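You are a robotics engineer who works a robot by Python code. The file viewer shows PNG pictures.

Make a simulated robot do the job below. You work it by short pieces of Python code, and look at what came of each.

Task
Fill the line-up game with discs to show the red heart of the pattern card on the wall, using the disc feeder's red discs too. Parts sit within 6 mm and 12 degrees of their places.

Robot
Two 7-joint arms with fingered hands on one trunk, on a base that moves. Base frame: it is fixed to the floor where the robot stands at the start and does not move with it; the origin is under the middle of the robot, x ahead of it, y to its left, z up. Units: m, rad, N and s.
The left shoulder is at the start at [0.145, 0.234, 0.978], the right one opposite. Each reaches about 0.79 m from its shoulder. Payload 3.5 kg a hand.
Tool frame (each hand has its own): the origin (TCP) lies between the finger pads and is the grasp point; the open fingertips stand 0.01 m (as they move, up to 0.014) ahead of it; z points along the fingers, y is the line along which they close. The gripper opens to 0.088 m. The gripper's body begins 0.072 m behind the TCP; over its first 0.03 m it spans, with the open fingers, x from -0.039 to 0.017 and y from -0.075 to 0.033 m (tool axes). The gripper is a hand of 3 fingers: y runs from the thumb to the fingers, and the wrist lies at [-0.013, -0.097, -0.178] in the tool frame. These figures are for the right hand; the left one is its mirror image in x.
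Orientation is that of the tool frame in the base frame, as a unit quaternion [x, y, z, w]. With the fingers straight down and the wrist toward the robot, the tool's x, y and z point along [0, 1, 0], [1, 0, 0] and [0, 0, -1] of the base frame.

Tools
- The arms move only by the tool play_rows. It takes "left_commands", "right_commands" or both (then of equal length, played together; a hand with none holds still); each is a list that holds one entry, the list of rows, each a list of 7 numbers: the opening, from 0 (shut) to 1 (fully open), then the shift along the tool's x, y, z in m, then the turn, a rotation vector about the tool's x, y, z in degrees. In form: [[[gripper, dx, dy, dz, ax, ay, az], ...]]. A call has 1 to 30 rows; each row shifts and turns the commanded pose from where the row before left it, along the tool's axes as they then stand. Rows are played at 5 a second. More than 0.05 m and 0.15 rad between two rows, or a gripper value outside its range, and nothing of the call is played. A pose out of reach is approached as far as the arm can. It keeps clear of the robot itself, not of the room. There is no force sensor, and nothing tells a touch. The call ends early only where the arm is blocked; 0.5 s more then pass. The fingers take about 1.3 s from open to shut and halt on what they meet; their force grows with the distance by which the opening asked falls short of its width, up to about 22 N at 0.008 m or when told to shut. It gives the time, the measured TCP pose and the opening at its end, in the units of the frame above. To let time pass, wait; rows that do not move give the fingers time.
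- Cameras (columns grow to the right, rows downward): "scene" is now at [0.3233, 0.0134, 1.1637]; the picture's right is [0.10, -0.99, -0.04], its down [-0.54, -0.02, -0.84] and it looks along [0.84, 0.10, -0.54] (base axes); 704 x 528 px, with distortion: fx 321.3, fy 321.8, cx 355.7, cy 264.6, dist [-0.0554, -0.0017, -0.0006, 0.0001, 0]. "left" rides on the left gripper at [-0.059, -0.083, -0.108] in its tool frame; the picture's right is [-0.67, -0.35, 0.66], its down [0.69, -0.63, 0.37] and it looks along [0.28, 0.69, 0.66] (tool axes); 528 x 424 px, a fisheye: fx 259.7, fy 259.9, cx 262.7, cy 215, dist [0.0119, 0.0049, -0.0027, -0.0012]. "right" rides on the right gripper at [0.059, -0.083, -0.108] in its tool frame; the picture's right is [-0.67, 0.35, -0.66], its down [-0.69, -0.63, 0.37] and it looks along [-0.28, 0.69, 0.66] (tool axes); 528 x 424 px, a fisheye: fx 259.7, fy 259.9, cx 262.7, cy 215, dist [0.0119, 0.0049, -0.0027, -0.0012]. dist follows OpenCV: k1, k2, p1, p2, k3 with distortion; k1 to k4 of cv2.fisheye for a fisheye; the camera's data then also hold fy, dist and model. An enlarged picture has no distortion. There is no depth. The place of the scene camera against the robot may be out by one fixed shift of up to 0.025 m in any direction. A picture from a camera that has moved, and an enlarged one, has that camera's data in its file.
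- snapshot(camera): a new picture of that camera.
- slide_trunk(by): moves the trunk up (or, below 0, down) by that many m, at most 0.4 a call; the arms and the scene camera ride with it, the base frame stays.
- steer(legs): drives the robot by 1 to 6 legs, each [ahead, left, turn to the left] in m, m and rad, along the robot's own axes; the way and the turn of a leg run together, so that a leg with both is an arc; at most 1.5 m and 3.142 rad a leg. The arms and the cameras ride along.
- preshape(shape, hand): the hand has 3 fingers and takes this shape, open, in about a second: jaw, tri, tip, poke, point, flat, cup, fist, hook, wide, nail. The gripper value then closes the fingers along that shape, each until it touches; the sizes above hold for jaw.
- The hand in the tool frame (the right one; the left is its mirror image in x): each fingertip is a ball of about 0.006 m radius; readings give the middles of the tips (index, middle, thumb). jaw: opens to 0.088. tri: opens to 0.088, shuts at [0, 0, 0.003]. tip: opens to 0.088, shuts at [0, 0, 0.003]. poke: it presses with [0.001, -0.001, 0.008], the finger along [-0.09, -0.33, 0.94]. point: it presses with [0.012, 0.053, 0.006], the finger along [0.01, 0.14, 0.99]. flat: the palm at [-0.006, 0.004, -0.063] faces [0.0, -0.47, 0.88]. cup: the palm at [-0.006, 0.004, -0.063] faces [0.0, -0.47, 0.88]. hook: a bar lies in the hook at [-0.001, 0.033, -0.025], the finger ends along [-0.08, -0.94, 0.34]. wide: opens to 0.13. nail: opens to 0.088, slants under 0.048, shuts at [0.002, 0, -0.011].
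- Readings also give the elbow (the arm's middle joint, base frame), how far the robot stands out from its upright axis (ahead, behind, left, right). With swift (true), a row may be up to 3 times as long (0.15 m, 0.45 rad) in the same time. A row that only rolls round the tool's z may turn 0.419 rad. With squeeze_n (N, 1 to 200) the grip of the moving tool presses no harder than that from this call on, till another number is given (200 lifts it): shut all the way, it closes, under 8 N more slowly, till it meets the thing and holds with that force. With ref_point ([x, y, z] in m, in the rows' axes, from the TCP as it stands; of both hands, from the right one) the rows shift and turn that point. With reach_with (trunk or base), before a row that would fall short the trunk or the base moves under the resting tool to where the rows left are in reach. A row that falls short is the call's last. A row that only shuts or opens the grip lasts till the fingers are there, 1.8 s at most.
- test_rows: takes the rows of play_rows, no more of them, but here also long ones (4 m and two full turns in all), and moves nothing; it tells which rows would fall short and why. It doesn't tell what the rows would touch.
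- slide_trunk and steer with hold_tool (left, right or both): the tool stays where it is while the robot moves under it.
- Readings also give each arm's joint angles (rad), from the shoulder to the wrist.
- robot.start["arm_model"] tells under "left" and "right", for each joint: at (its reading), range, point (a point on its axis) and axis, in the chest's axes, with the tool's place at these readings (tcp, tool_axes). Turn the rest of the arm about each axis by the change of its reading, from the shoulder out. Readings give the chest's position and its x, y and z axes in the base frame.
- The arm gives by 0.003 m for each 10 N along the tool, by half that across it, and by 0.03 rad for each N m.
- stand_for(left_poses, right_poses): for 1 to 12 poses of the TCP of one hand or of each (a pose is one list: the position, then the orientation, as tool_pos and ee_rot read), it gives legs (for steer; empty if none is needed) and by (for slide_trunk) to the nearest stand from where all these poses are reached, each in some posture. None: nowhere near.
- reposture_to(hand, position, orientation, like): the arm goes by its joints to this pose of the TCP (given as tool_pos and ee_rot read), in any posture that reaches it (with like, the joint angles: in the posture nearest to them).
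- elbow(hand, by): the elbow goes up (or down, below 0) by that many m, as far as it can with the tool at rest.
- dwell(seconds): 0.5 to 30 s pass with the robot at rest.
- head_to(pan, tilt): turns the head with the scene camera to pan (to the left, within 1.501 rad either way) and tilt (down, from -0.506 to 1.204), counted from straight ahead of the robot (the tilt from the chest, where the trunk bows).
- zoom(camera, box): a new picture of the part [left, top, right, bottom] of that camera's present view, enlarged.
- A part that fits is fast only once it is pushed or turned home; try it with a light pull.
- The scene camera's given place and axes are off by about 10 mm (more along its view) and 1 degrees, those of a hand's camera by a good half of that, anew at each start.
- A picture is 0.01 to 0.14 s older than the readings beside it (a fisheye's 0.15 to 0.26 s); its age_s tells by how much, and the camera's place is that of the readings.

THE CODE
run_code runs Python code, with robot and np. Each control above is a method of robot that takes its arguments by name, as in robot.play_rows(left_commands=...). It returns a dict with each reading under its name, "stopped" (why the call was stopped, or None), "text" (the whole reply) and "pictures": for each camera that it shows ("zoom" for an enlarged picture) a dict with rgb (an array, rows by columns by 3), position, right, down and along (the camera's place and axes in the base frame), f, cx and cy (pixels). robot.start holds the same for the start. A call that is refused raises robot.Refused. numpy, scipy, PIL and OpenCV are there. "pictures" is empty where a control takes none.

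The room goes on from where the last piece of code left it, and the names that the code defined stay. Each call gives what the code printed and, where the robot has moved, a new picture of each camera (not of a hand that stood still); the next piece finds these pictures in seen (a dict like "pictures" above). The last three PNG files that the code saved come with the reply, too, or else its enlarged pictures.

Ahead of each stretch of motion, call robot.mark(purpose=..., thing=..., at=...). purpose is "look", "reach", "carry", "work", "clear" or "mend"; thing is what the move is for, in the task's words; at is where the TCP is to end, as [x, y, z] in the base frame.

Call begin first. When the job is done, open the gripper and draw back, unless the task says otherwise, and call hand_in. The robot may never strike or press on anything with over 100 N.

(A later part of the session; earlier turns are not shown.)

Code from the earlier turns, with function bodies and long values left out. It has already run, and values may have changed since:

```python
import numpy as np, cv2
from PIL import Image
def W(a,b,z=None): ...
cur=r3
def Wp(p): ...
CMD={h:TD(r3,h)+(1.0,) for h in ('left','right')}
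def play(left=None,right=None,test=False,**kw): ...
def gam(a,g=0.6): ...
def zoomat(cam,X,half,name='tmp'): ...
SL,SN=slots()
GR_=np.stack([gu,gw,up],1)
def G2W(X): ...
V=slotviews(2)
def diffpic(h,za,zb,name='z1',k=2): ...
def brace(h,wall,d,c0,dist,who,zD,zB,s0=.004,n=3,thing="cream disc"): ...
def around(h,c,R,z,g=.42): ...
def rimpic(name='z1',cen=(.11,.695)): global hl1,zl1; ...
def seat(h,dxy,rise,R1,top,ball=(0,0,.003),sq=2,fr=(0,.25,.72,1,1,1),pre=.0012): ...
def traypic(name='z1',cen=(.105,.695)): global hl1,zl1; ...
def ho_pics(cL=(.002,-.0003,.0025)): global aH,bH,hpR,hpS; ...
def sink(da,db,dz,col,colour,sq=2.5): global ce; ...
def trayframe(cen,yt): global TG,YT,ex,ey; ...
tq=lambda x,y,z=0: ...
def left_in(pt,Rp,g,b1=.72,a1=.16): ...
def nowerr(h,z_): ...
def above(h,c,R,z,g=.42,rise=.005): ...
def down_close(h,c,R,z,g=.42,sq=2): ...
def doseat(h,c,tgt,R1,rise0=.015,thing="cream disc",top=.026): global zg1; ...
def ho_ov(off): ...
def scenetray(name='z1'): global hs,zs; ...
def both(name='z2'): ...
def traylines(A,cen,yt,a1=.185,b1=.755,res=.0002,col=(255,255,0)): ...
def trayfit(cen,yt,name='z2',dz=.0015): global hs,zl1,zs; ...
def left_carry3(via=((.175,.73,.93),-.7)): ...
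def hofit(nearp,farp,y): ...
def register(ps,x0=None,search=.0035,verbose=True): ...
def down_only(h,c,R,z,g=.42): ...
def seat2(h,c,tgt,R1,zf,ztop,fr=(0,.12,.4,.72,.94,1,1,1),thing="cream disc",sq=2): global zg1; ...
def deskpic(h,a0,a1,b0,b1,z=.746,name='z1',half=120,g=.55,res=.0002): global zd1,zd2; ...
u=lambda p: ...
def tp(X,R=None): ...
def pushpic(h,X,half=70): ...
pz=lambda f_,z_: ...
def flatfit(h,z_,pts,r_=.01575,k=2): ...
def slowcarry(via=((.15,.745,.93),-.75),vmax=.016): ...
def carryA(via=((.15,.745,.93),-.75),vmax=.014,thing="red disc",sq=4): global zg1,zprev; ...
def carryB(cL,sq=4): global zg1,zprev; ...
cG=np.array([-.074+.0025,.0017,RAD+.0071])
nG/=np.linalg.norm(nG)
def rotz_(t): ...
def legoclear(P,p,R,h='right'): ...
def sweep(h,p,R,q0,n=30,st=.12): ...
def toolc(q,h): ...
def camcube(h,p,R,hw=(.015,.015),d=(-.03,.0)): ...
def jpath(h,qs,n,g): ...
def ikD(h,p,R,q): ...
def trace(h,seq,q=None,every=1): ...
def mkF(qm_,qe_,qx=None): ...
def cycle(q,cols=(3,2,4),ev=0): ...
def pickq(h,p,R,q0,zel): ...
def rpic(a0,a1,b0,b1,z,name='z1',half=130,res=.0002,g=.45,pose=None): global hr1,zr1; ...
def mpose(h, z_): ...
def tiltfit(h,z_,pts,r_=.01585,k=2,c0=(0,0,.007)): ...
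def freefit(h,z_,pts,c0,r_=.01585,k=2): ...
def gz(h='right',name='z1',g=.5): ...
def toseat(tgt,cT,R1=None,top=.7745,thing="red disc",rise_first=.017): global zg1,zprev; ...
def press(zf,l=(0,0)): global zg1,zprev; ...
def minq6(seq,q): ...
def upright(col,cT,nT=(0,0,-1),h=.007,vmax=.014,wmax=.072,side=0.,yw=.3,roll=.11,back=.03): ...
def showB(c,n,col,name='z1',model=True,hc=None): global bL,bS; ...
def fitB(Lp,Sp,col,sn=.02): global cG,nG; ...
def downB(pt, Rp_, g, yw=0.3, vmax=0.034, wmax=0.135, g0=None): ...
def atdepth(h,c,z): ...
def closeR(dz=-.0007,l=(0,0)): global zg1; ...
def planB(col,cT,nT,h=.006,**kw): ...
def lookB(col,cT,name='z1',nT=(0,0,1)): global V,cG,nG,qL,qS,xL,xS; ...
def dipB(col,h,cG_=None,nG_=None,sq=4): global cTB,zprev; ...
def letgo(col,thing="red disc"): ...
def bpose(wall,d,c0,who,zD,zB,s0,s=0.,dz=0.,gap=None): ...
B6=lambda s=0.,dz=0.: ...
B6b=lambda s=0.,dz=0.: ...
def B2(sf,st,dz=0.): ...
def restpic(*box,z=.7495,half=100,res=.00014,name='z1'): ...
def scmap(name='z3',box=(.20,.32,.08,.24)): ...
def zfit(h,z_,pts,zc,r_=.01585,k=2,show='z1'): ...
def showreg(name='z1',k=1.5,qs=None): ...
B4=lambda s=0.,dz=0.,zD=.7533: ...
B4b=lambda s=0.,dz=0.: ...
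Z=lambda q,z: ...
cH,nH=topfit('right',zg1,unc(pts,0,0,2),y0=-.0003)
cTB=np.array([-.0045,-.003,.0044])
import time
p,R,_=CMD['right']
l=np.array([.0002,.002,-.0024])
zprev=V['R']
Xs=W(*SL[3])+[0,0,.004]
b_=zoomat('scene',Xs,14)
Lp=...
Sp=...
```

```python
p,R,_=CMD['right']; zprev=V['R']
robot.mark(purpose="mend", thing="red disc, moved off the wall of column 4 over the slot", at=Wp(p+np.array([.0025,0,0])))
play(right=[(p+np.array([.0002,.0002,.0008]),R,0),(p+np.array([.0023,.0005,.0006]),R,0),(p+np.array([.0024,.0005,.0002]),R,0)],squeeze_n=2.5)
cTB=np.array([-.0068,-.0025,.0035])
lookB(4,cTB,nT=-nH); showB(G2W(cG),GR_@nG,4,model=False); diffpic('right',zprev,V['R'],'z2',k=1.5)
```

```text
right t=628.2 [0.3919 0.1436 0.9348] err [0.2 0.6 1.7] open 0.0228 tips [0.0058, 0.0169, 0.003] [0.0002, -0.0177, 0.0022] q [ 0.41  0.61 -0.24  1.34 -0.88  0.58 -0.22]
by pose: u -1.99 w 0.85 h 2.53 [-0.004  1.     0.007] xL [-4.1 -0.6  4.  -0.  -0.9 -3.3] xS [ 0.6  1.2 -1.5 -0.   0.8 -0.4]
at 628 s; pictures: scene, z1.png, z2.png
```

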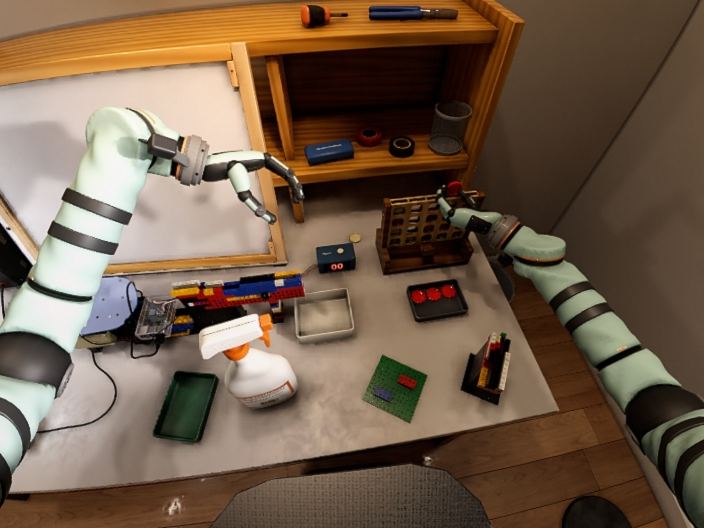

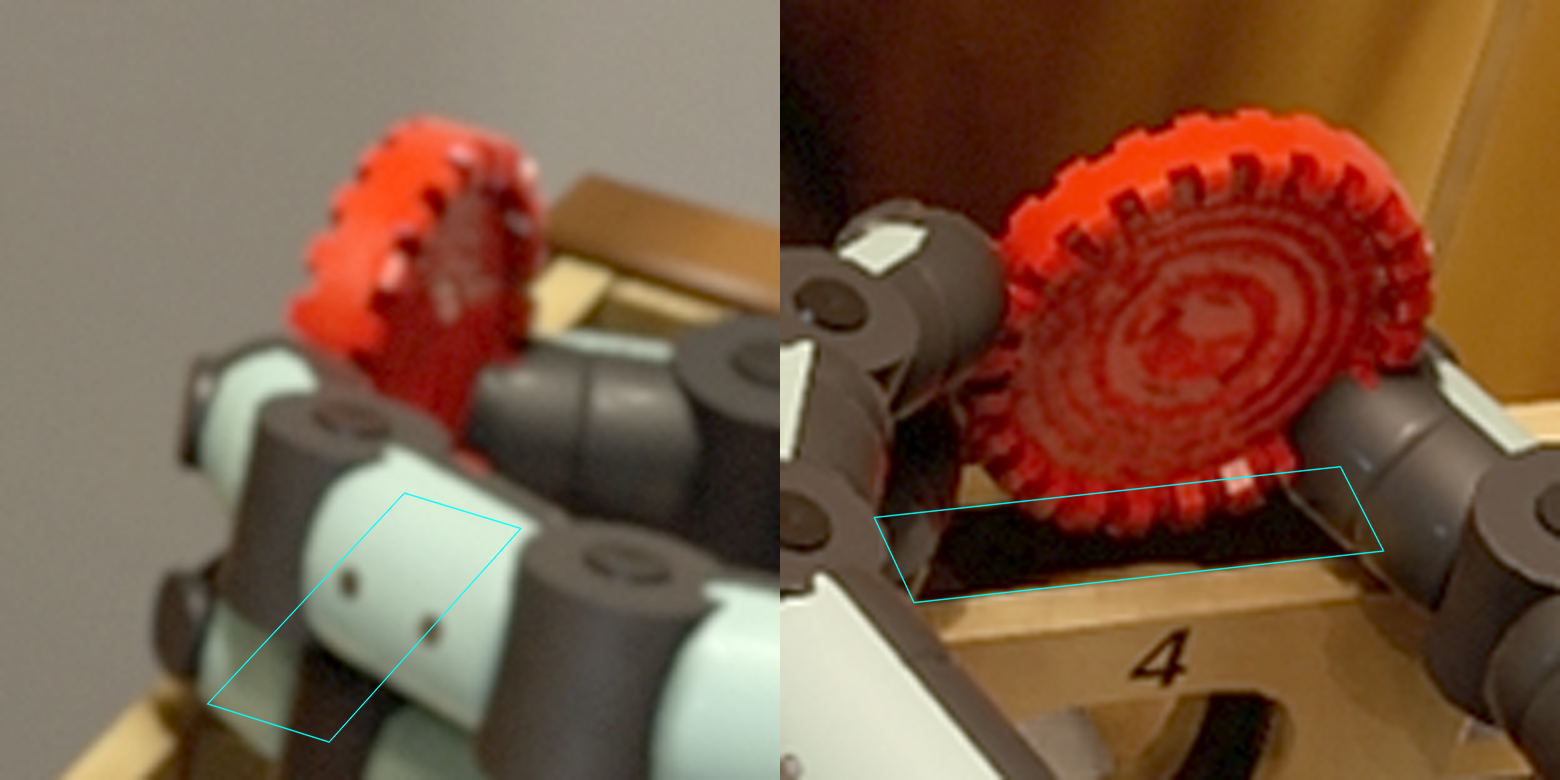

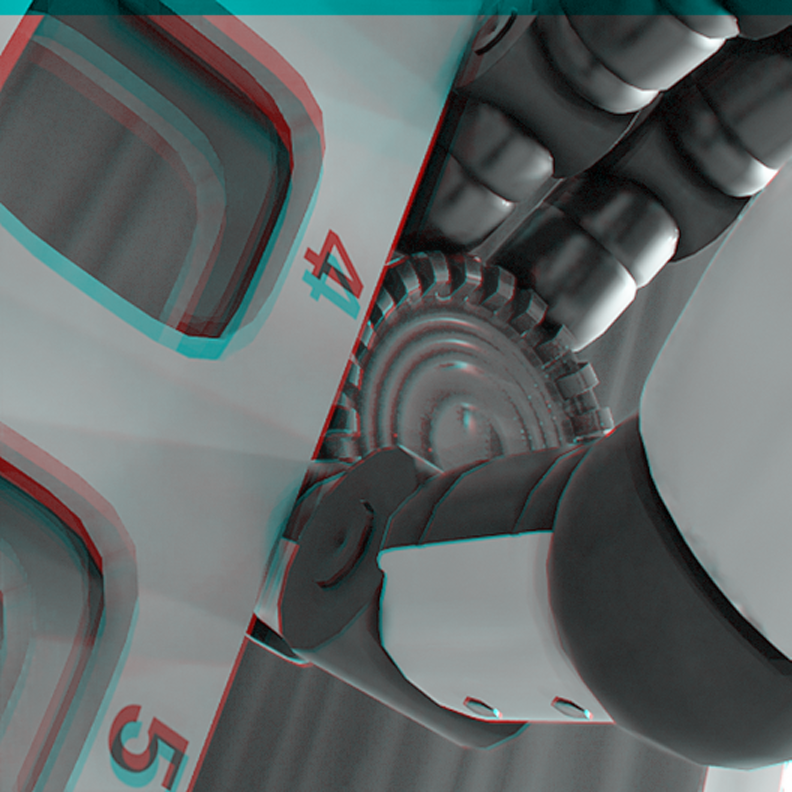

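```python
Lp0,Sp0=Lp,Sp
Lp=[(x-35,y+30) for x,y in Lp0]; Sp=[(x-44,y+9) for x,y in Sp0]
fitB(Lp,Sp,4,sn=.05)
```

```text
LS: u -0.53 w -0.30 n [ 0.039  0.999 -0.031] foot w -0.80 h 2.95 pad [-0.6  -0.96] rms 0.63
at 628 s; pictures: z1.png
```

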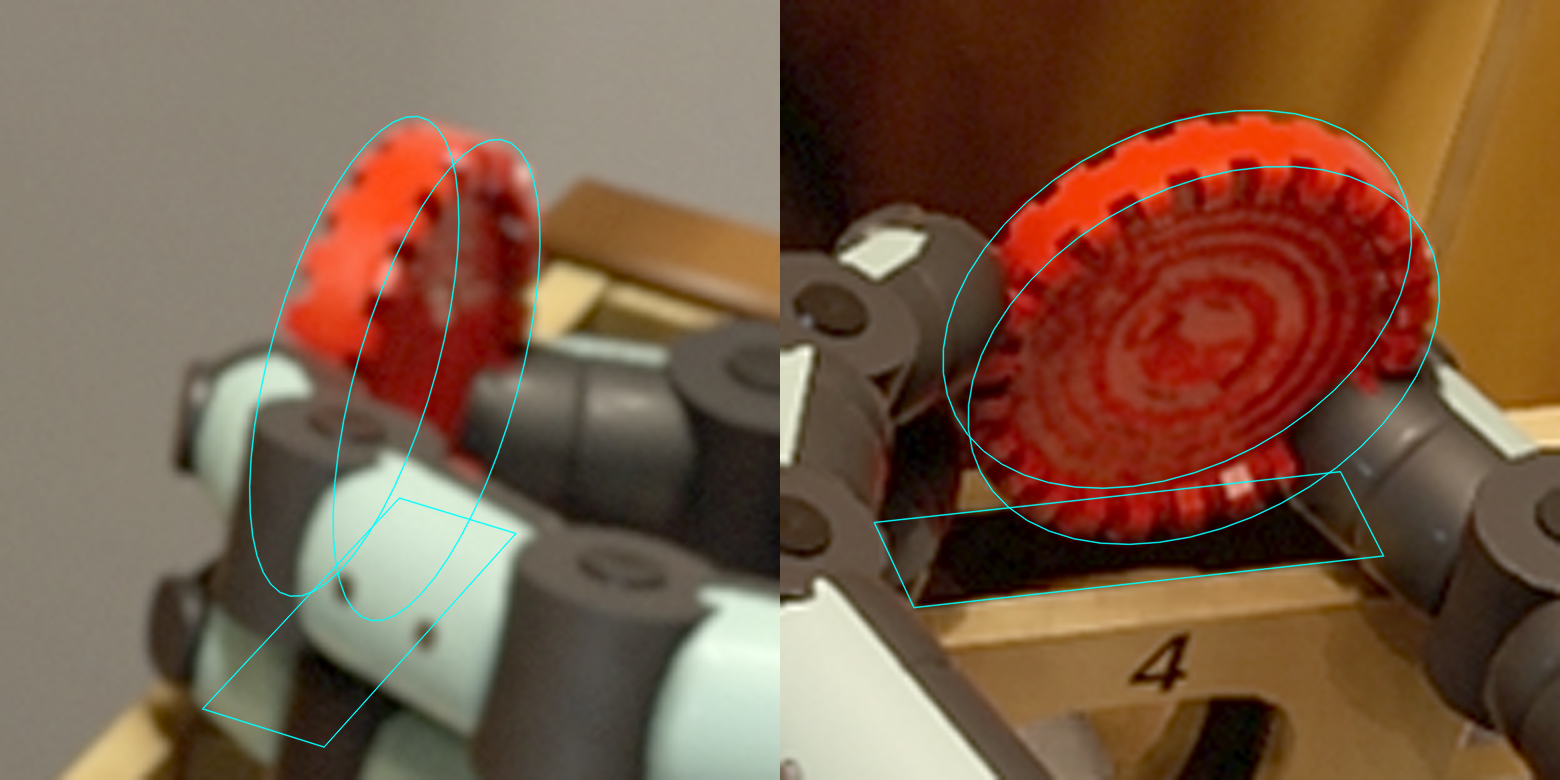

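```python
p,R,_=CMD['right']; zprev=V['R']
play(right=[(p+np.array([.0009,0,-.0012]),R,0),(p+np.array([.0009,0,-.003]),R,0)],squeeze_n=2.5)
lookB(4,cTB,nT=-nH); showB(G2W(cG),GR_@nG,4,model=False); diffpic('right',zprev,V['R'],'z2',k=1.5)
```

```text
right t=628.9 [0.3934 0.1436 0.9321] err [0.8 0.6 2. ] open 0.0228 tips [0.0038, 0.0167, 0.0033] [-0.0004, -0.0177, 0.0014] q [ 0.42  0.6  -0.24  1.33 -0.88  0.59 -0.23]
by pose: u -1.83 w 1.59 h -0.25 [-0.004  1.     0.009] xL [-2.8  0.1  3.2 -0.  -1.9 -0.3] xS [ 0.2  0.8 -0.9 -0.1  0.3 -0. ]
at 630 s; pictures: scene, z1.png, z2.png
```

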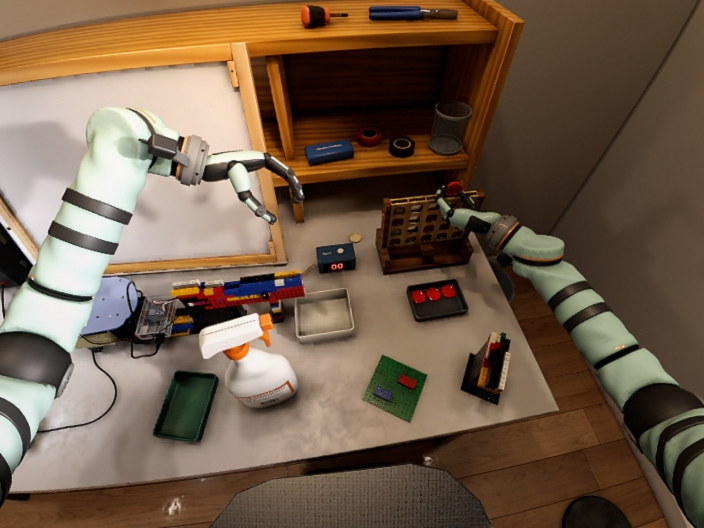

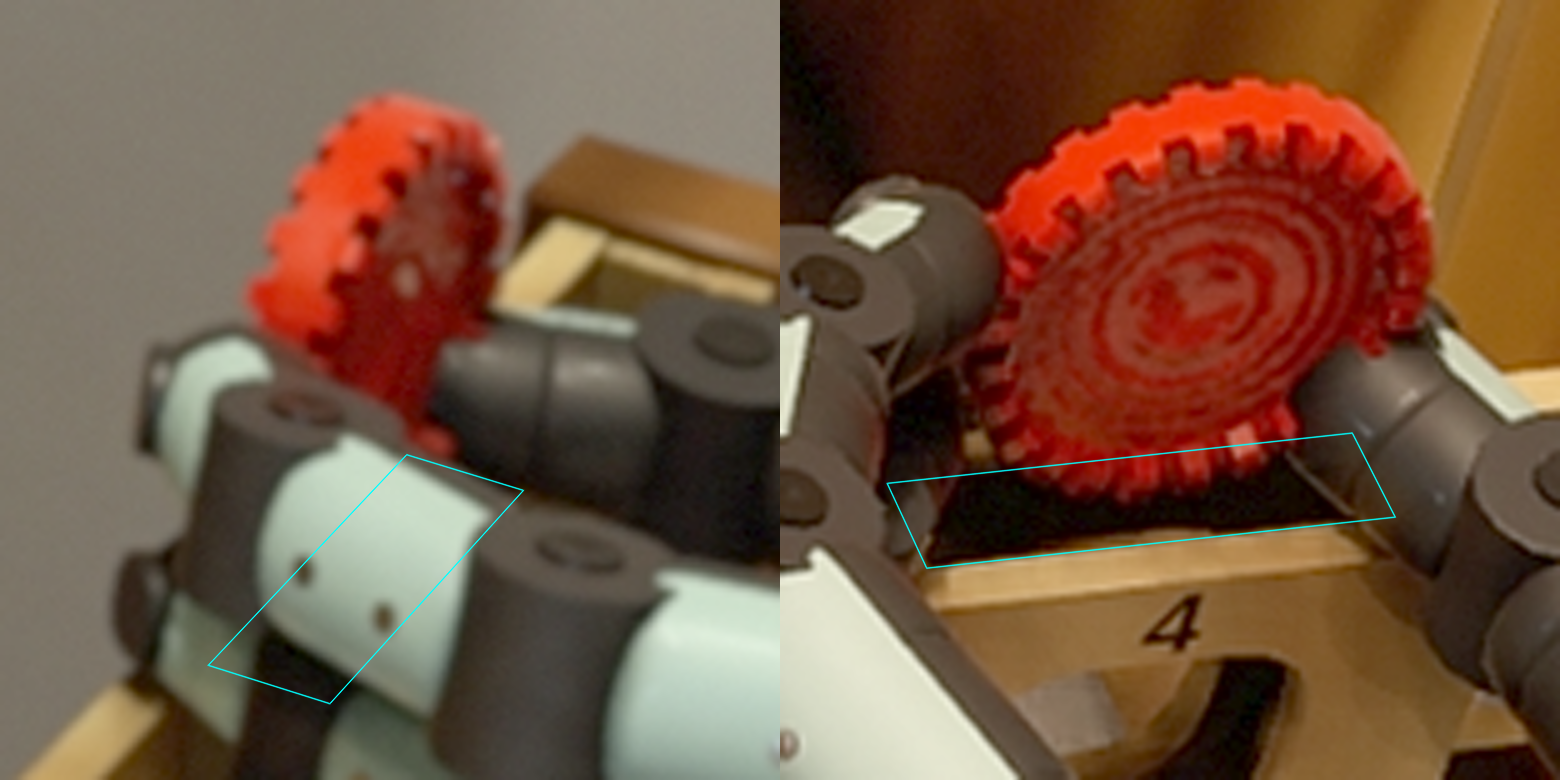

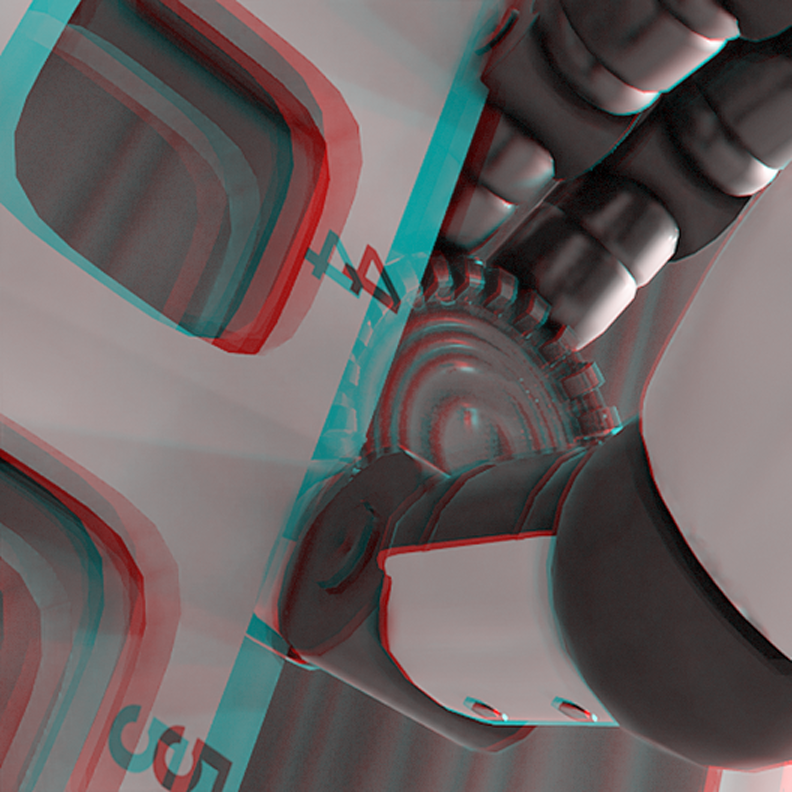

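```python
Lp=[(246,298),(266,230),(293,178),(323,132),(355,102),(392,93),(435,101),(475,118),(500,147),(508,192),(502,243),(495,300),(452,447)]
Sp=[(1000,195),(1020,172),(1066,134),(1122,103),(1180,84),(1243,76),(1302,82),(1352,102),(1386,132),(1416,185),(1432,232),(1430,282),(1417,328),(1298,438),(1262,468),(1207,486),(1152,496),(1097,497),(1047,487),(1005,462),(980,420),(967,365)]
fitB(Lp,Sp,4,sn=.05)
```

```text
LS: u 0.17 w 2.64 n [ 0.036  0.999 -0.013] foot w 2.43 h 0.52 pad [-0.07 -0.37] rms 0.55
at 630 s; pictures: z1.png
```

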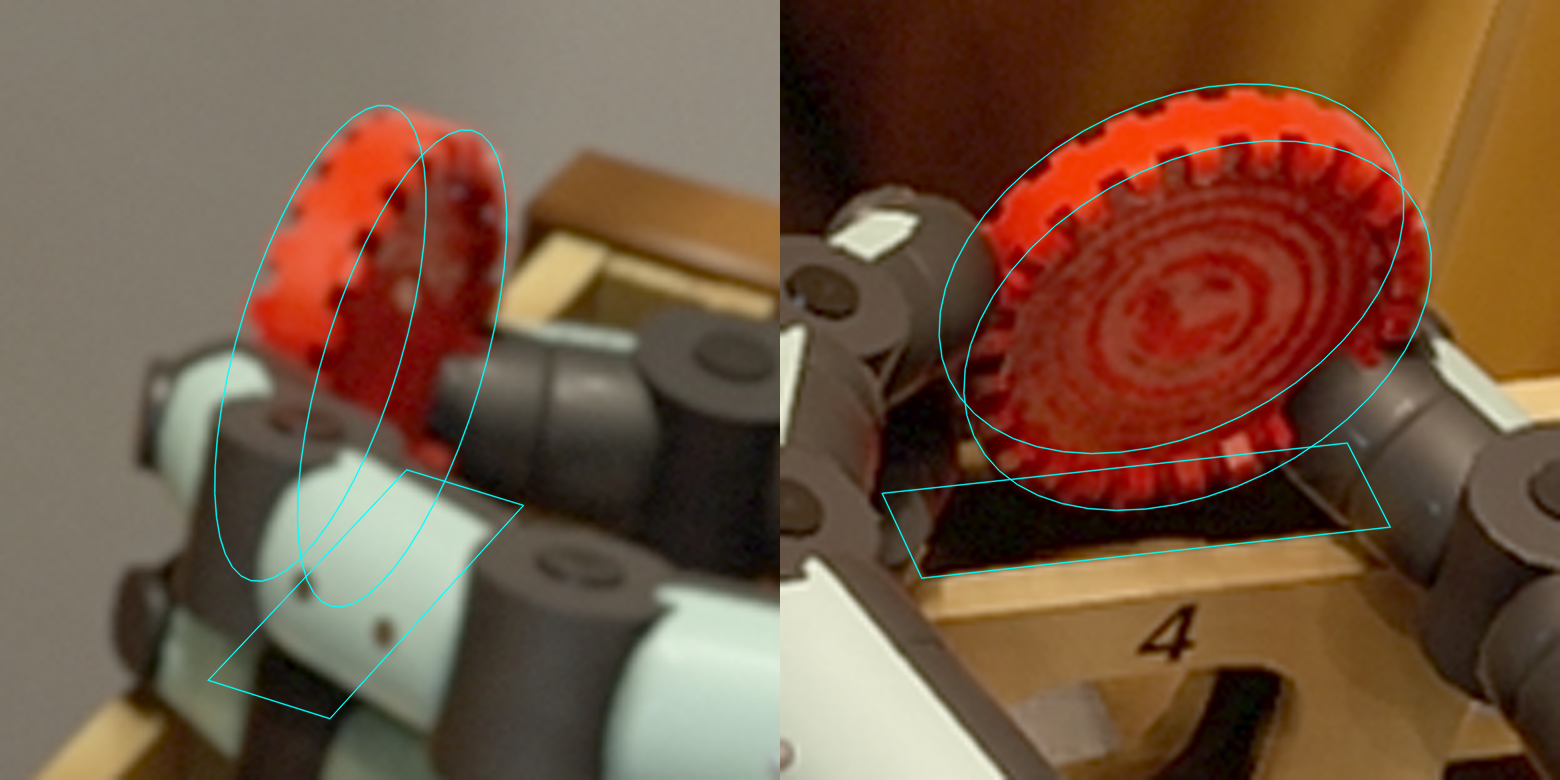

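```python
p,R,_=CMD['right']; zprev=V['R']
play(right=[(p+np.array([-.0005,0,.0011]),R,0),(p+np.array([-.0021,0,.0011]),R,0)],squeeze_n=2.5)
lookB(4,cTB,nT=-nH); showB(G2W(cG),GR_@nG,4,model=False); diffpic('right',zprev,V['R'],'z2',k=1.5)
```

```text
right t=634.0 [0.3912 0.1431 0.9333] err [0.7 0.1 2.1] open 0.0228 tips [0.0038, 0.0167, 0.0033] [-0.0008, -0.0181, 0.0022] q [ 0.41  0.61 -0.24  1.34 -0.88  0.58 -0.22]
by pose: u -1.04 w -0.47 h 0.85 [-0.005  1.     0.007] xL [-3.4 -0.1  3.5 -0.  -1.  -2.3] xS [ 0.7  1.9 -2.1 -0.   0.8 -0.2]
at 635 s; pictures: scene, z1.png, z2.png
```

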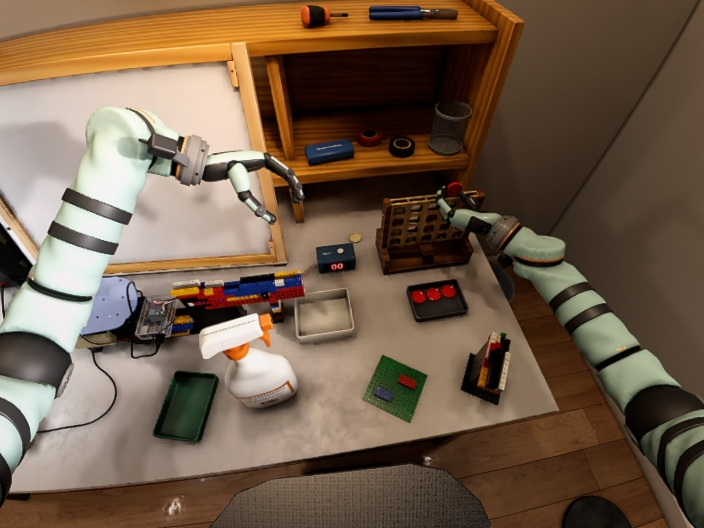

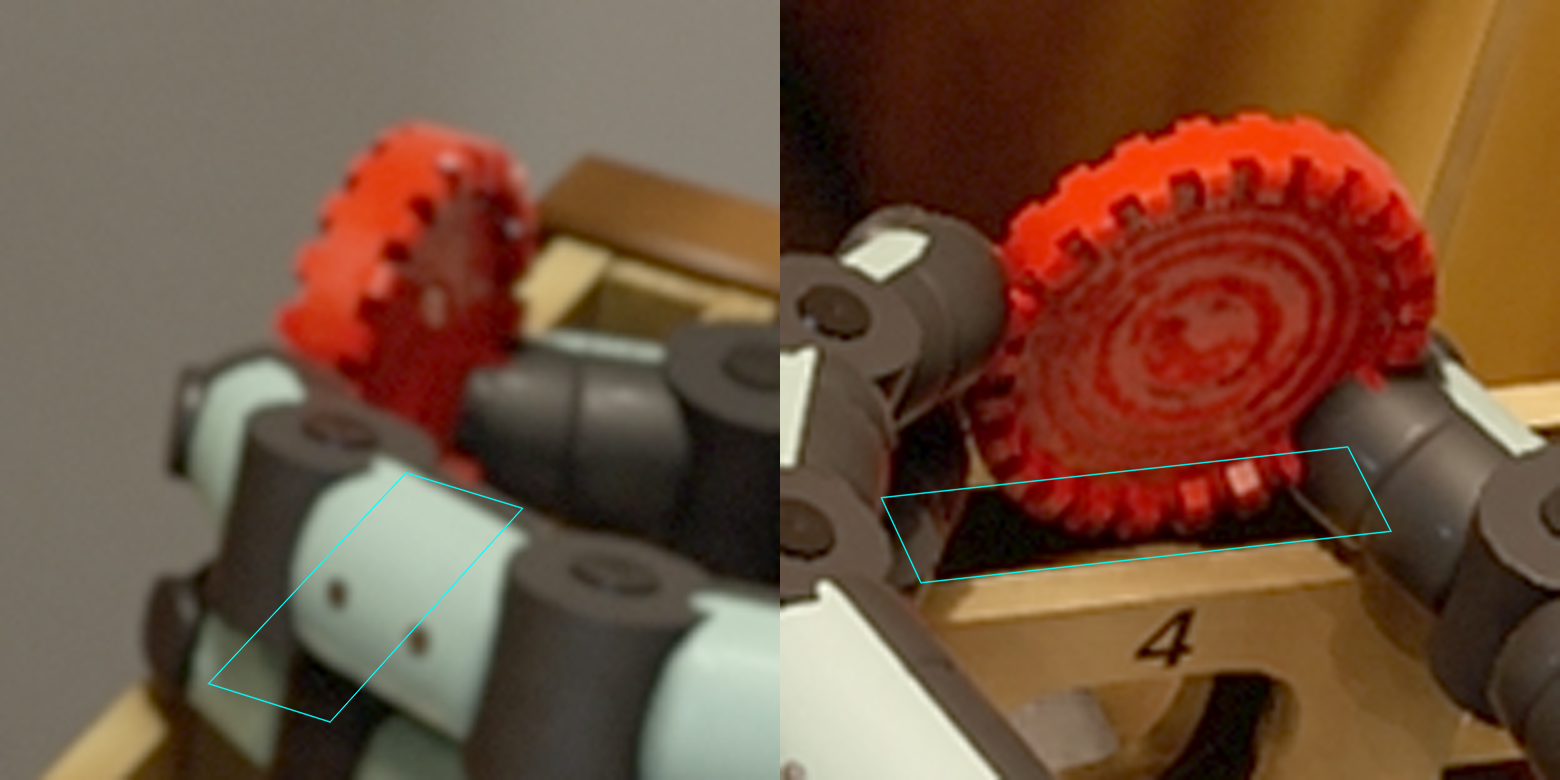

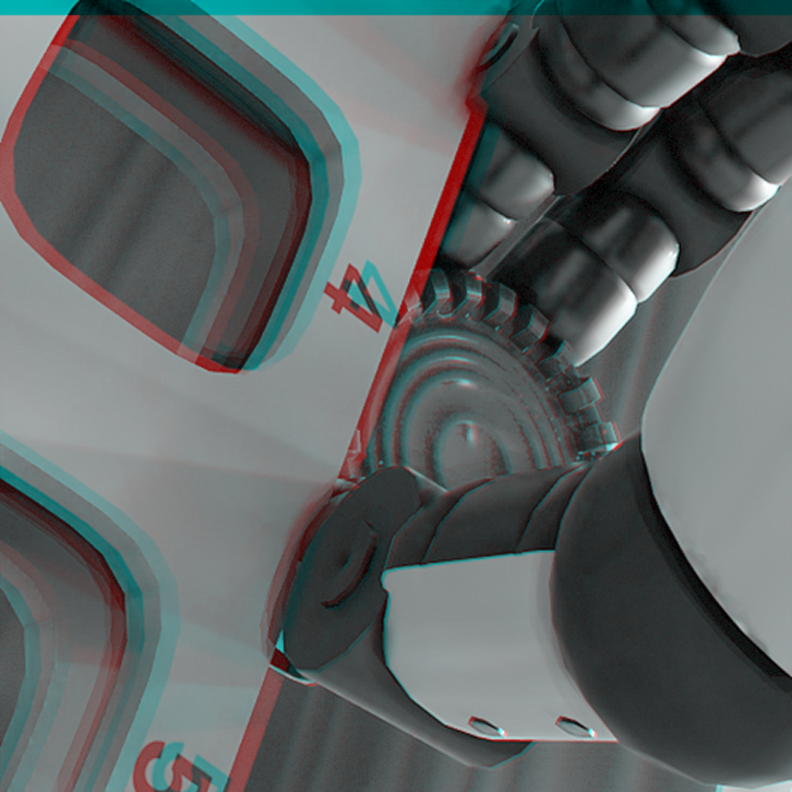

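```python
Lp=[(275,326),(295,258),(321,206),(350,160),(382,130),(418,121),(460,129),(502,146),(527,175),(536,220),(530,270),(522,328),(482,475)]
Sp=[(1003,232),(1023,208),(1069,170),(1125,139),(1183,120),(1246,112),(1305,118),(1355,138),(1389,168),(1420,221),(1436,268),(1434,318),(1421,364),(1302,474),(1266,504),(1211,523),(1156,534),(1101,534),(1051,524),(1009,498),(984,456),(971,401)]
fitB(Lp,Sp,4,sn=.05)
Xs=W(*SL[3])+[0,0,.004]; b_=zoomat('scene',Xs,14); Image.fromarray(cv2.resize(gam(b_['rgb'],.45),None,fx=1.6,fy=1.6)).save('z2.png')
```

```text
LS: u 0.09 w 0.50 n [ 0.033  0.999 -0.022] foot w 0.15 h 0.36 pad [ 0.14 -0.58] rms 0.59
at 638 s; pictures: z1.png, z2.png
```

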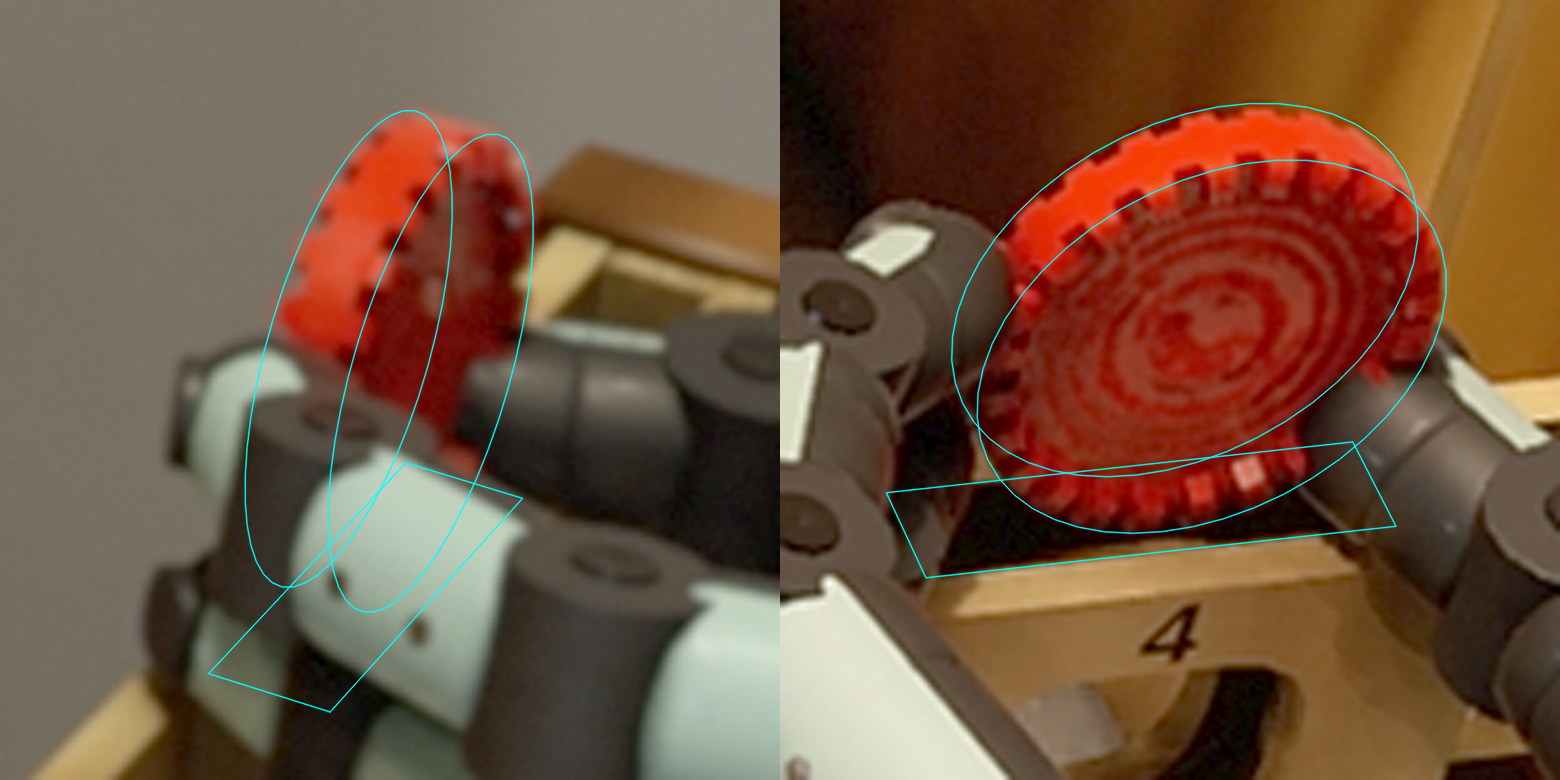

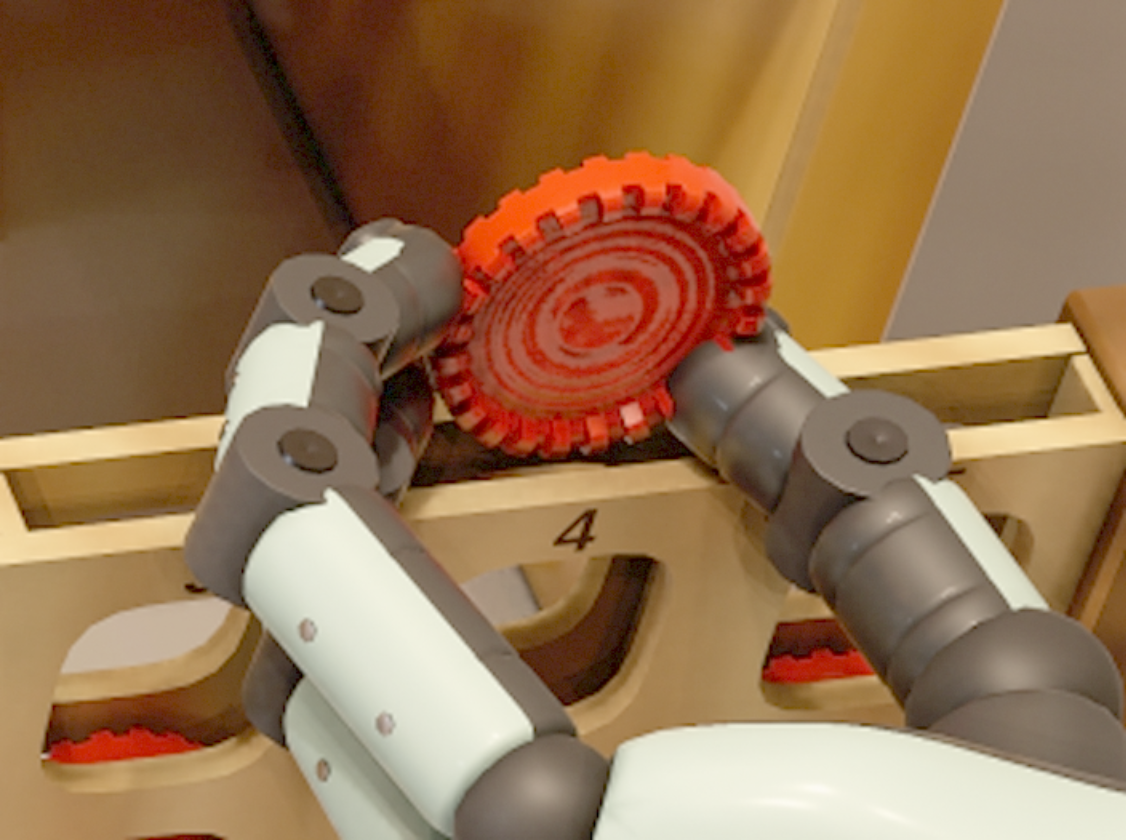

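```python
def letgo(col,thing="red disc",box=(.20,.32,.10,.26)):
    p,R,_=CMD['right']; robot.mark(purpose="clear", thing=thing+" in column %d"%col, at=Wp(p+np.array([-.03,0,.005])))
    play(right=[(p,R,.46),(p+np.array([-.001,0,.003]),R,.46)])
    z_=zoomat('scene',W(*SL[2])-[0,0,.03],50); Image.fromarray(gam(z_['rgb'],.6)).save('z1.png'); scmap('z2',box)
letgo(4)
```

```text
right t=640.5 [0.3897 0.1427 0.9346] err [ 0.3 -0.3  0.4] open 0.042 tips [0.0055, 0.0253, 0.0025] [0.0013, -0.0295, 0.002] q [ 0.41  0.61 -0.24  1.35 -0.88  0.57 -0.21]
at 642 s; pictures: scene, right, z1.png, z2.png
```

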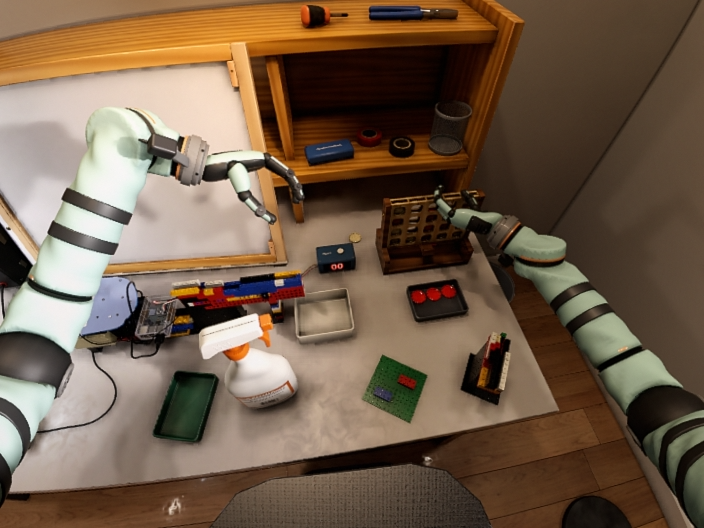

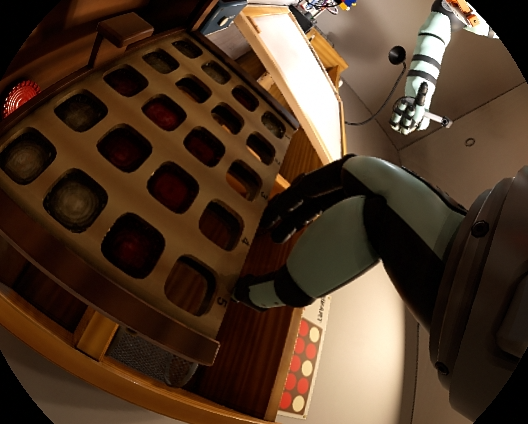

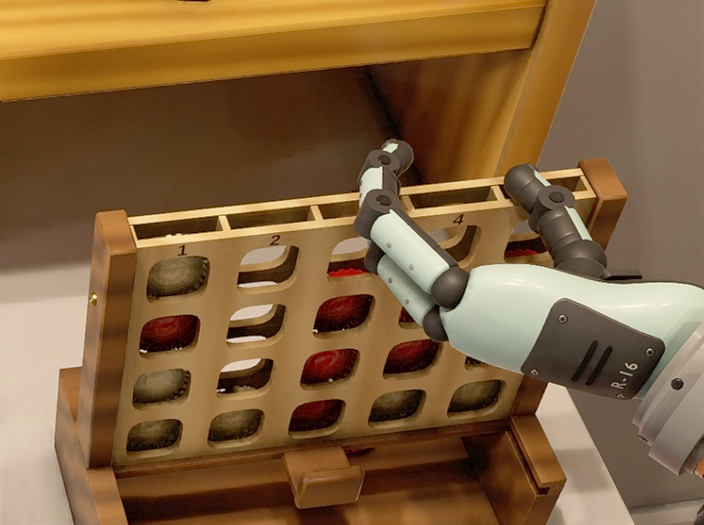

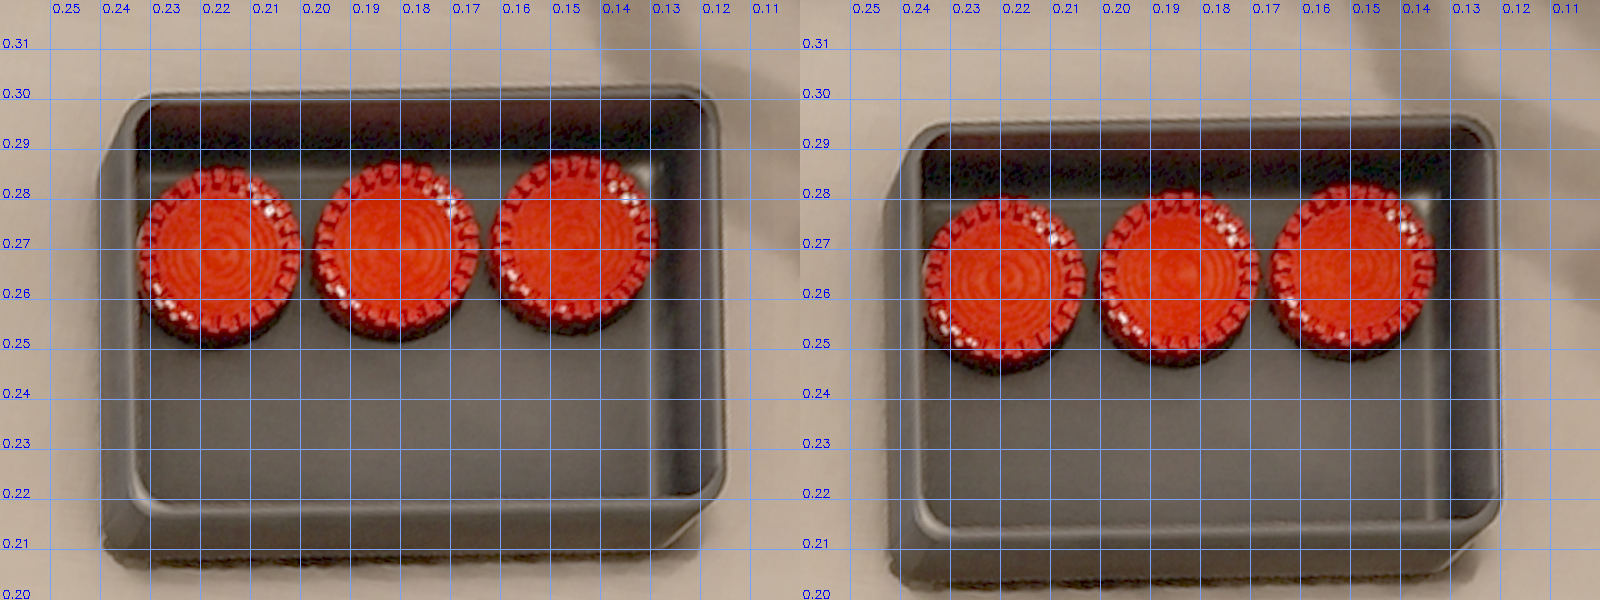

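```python
print(cur['clock'])
r0=robot.snapshot(camera='right')['pictures']['right']
zr=robot.zoom(camera='right',box=[0,20,150,170])['pictures']['zoom']
zs=zoomat('scene',W(.38,.16,.76),45)
zl=zoomat('left',W(.38,.16,.76),70)
Image.fromarray(cv2.resize(gam(zr['rgb'],.45),None,fx=1.8,fy=1.8)).save('z1.png')
Image.fromarray(cv2.resize(gam(zs['rgb'],.45),None,fx=1.8,fy=1.8)).save('z2.png')
Image.fromarray(cv2.resize(gam(zl['rgb'],.45),None,fx=1.8,fy=1.8)).save('z3.png')
```

```text
640.5
at 646 s; pictures: z1.png, z2.png, z3.png
```

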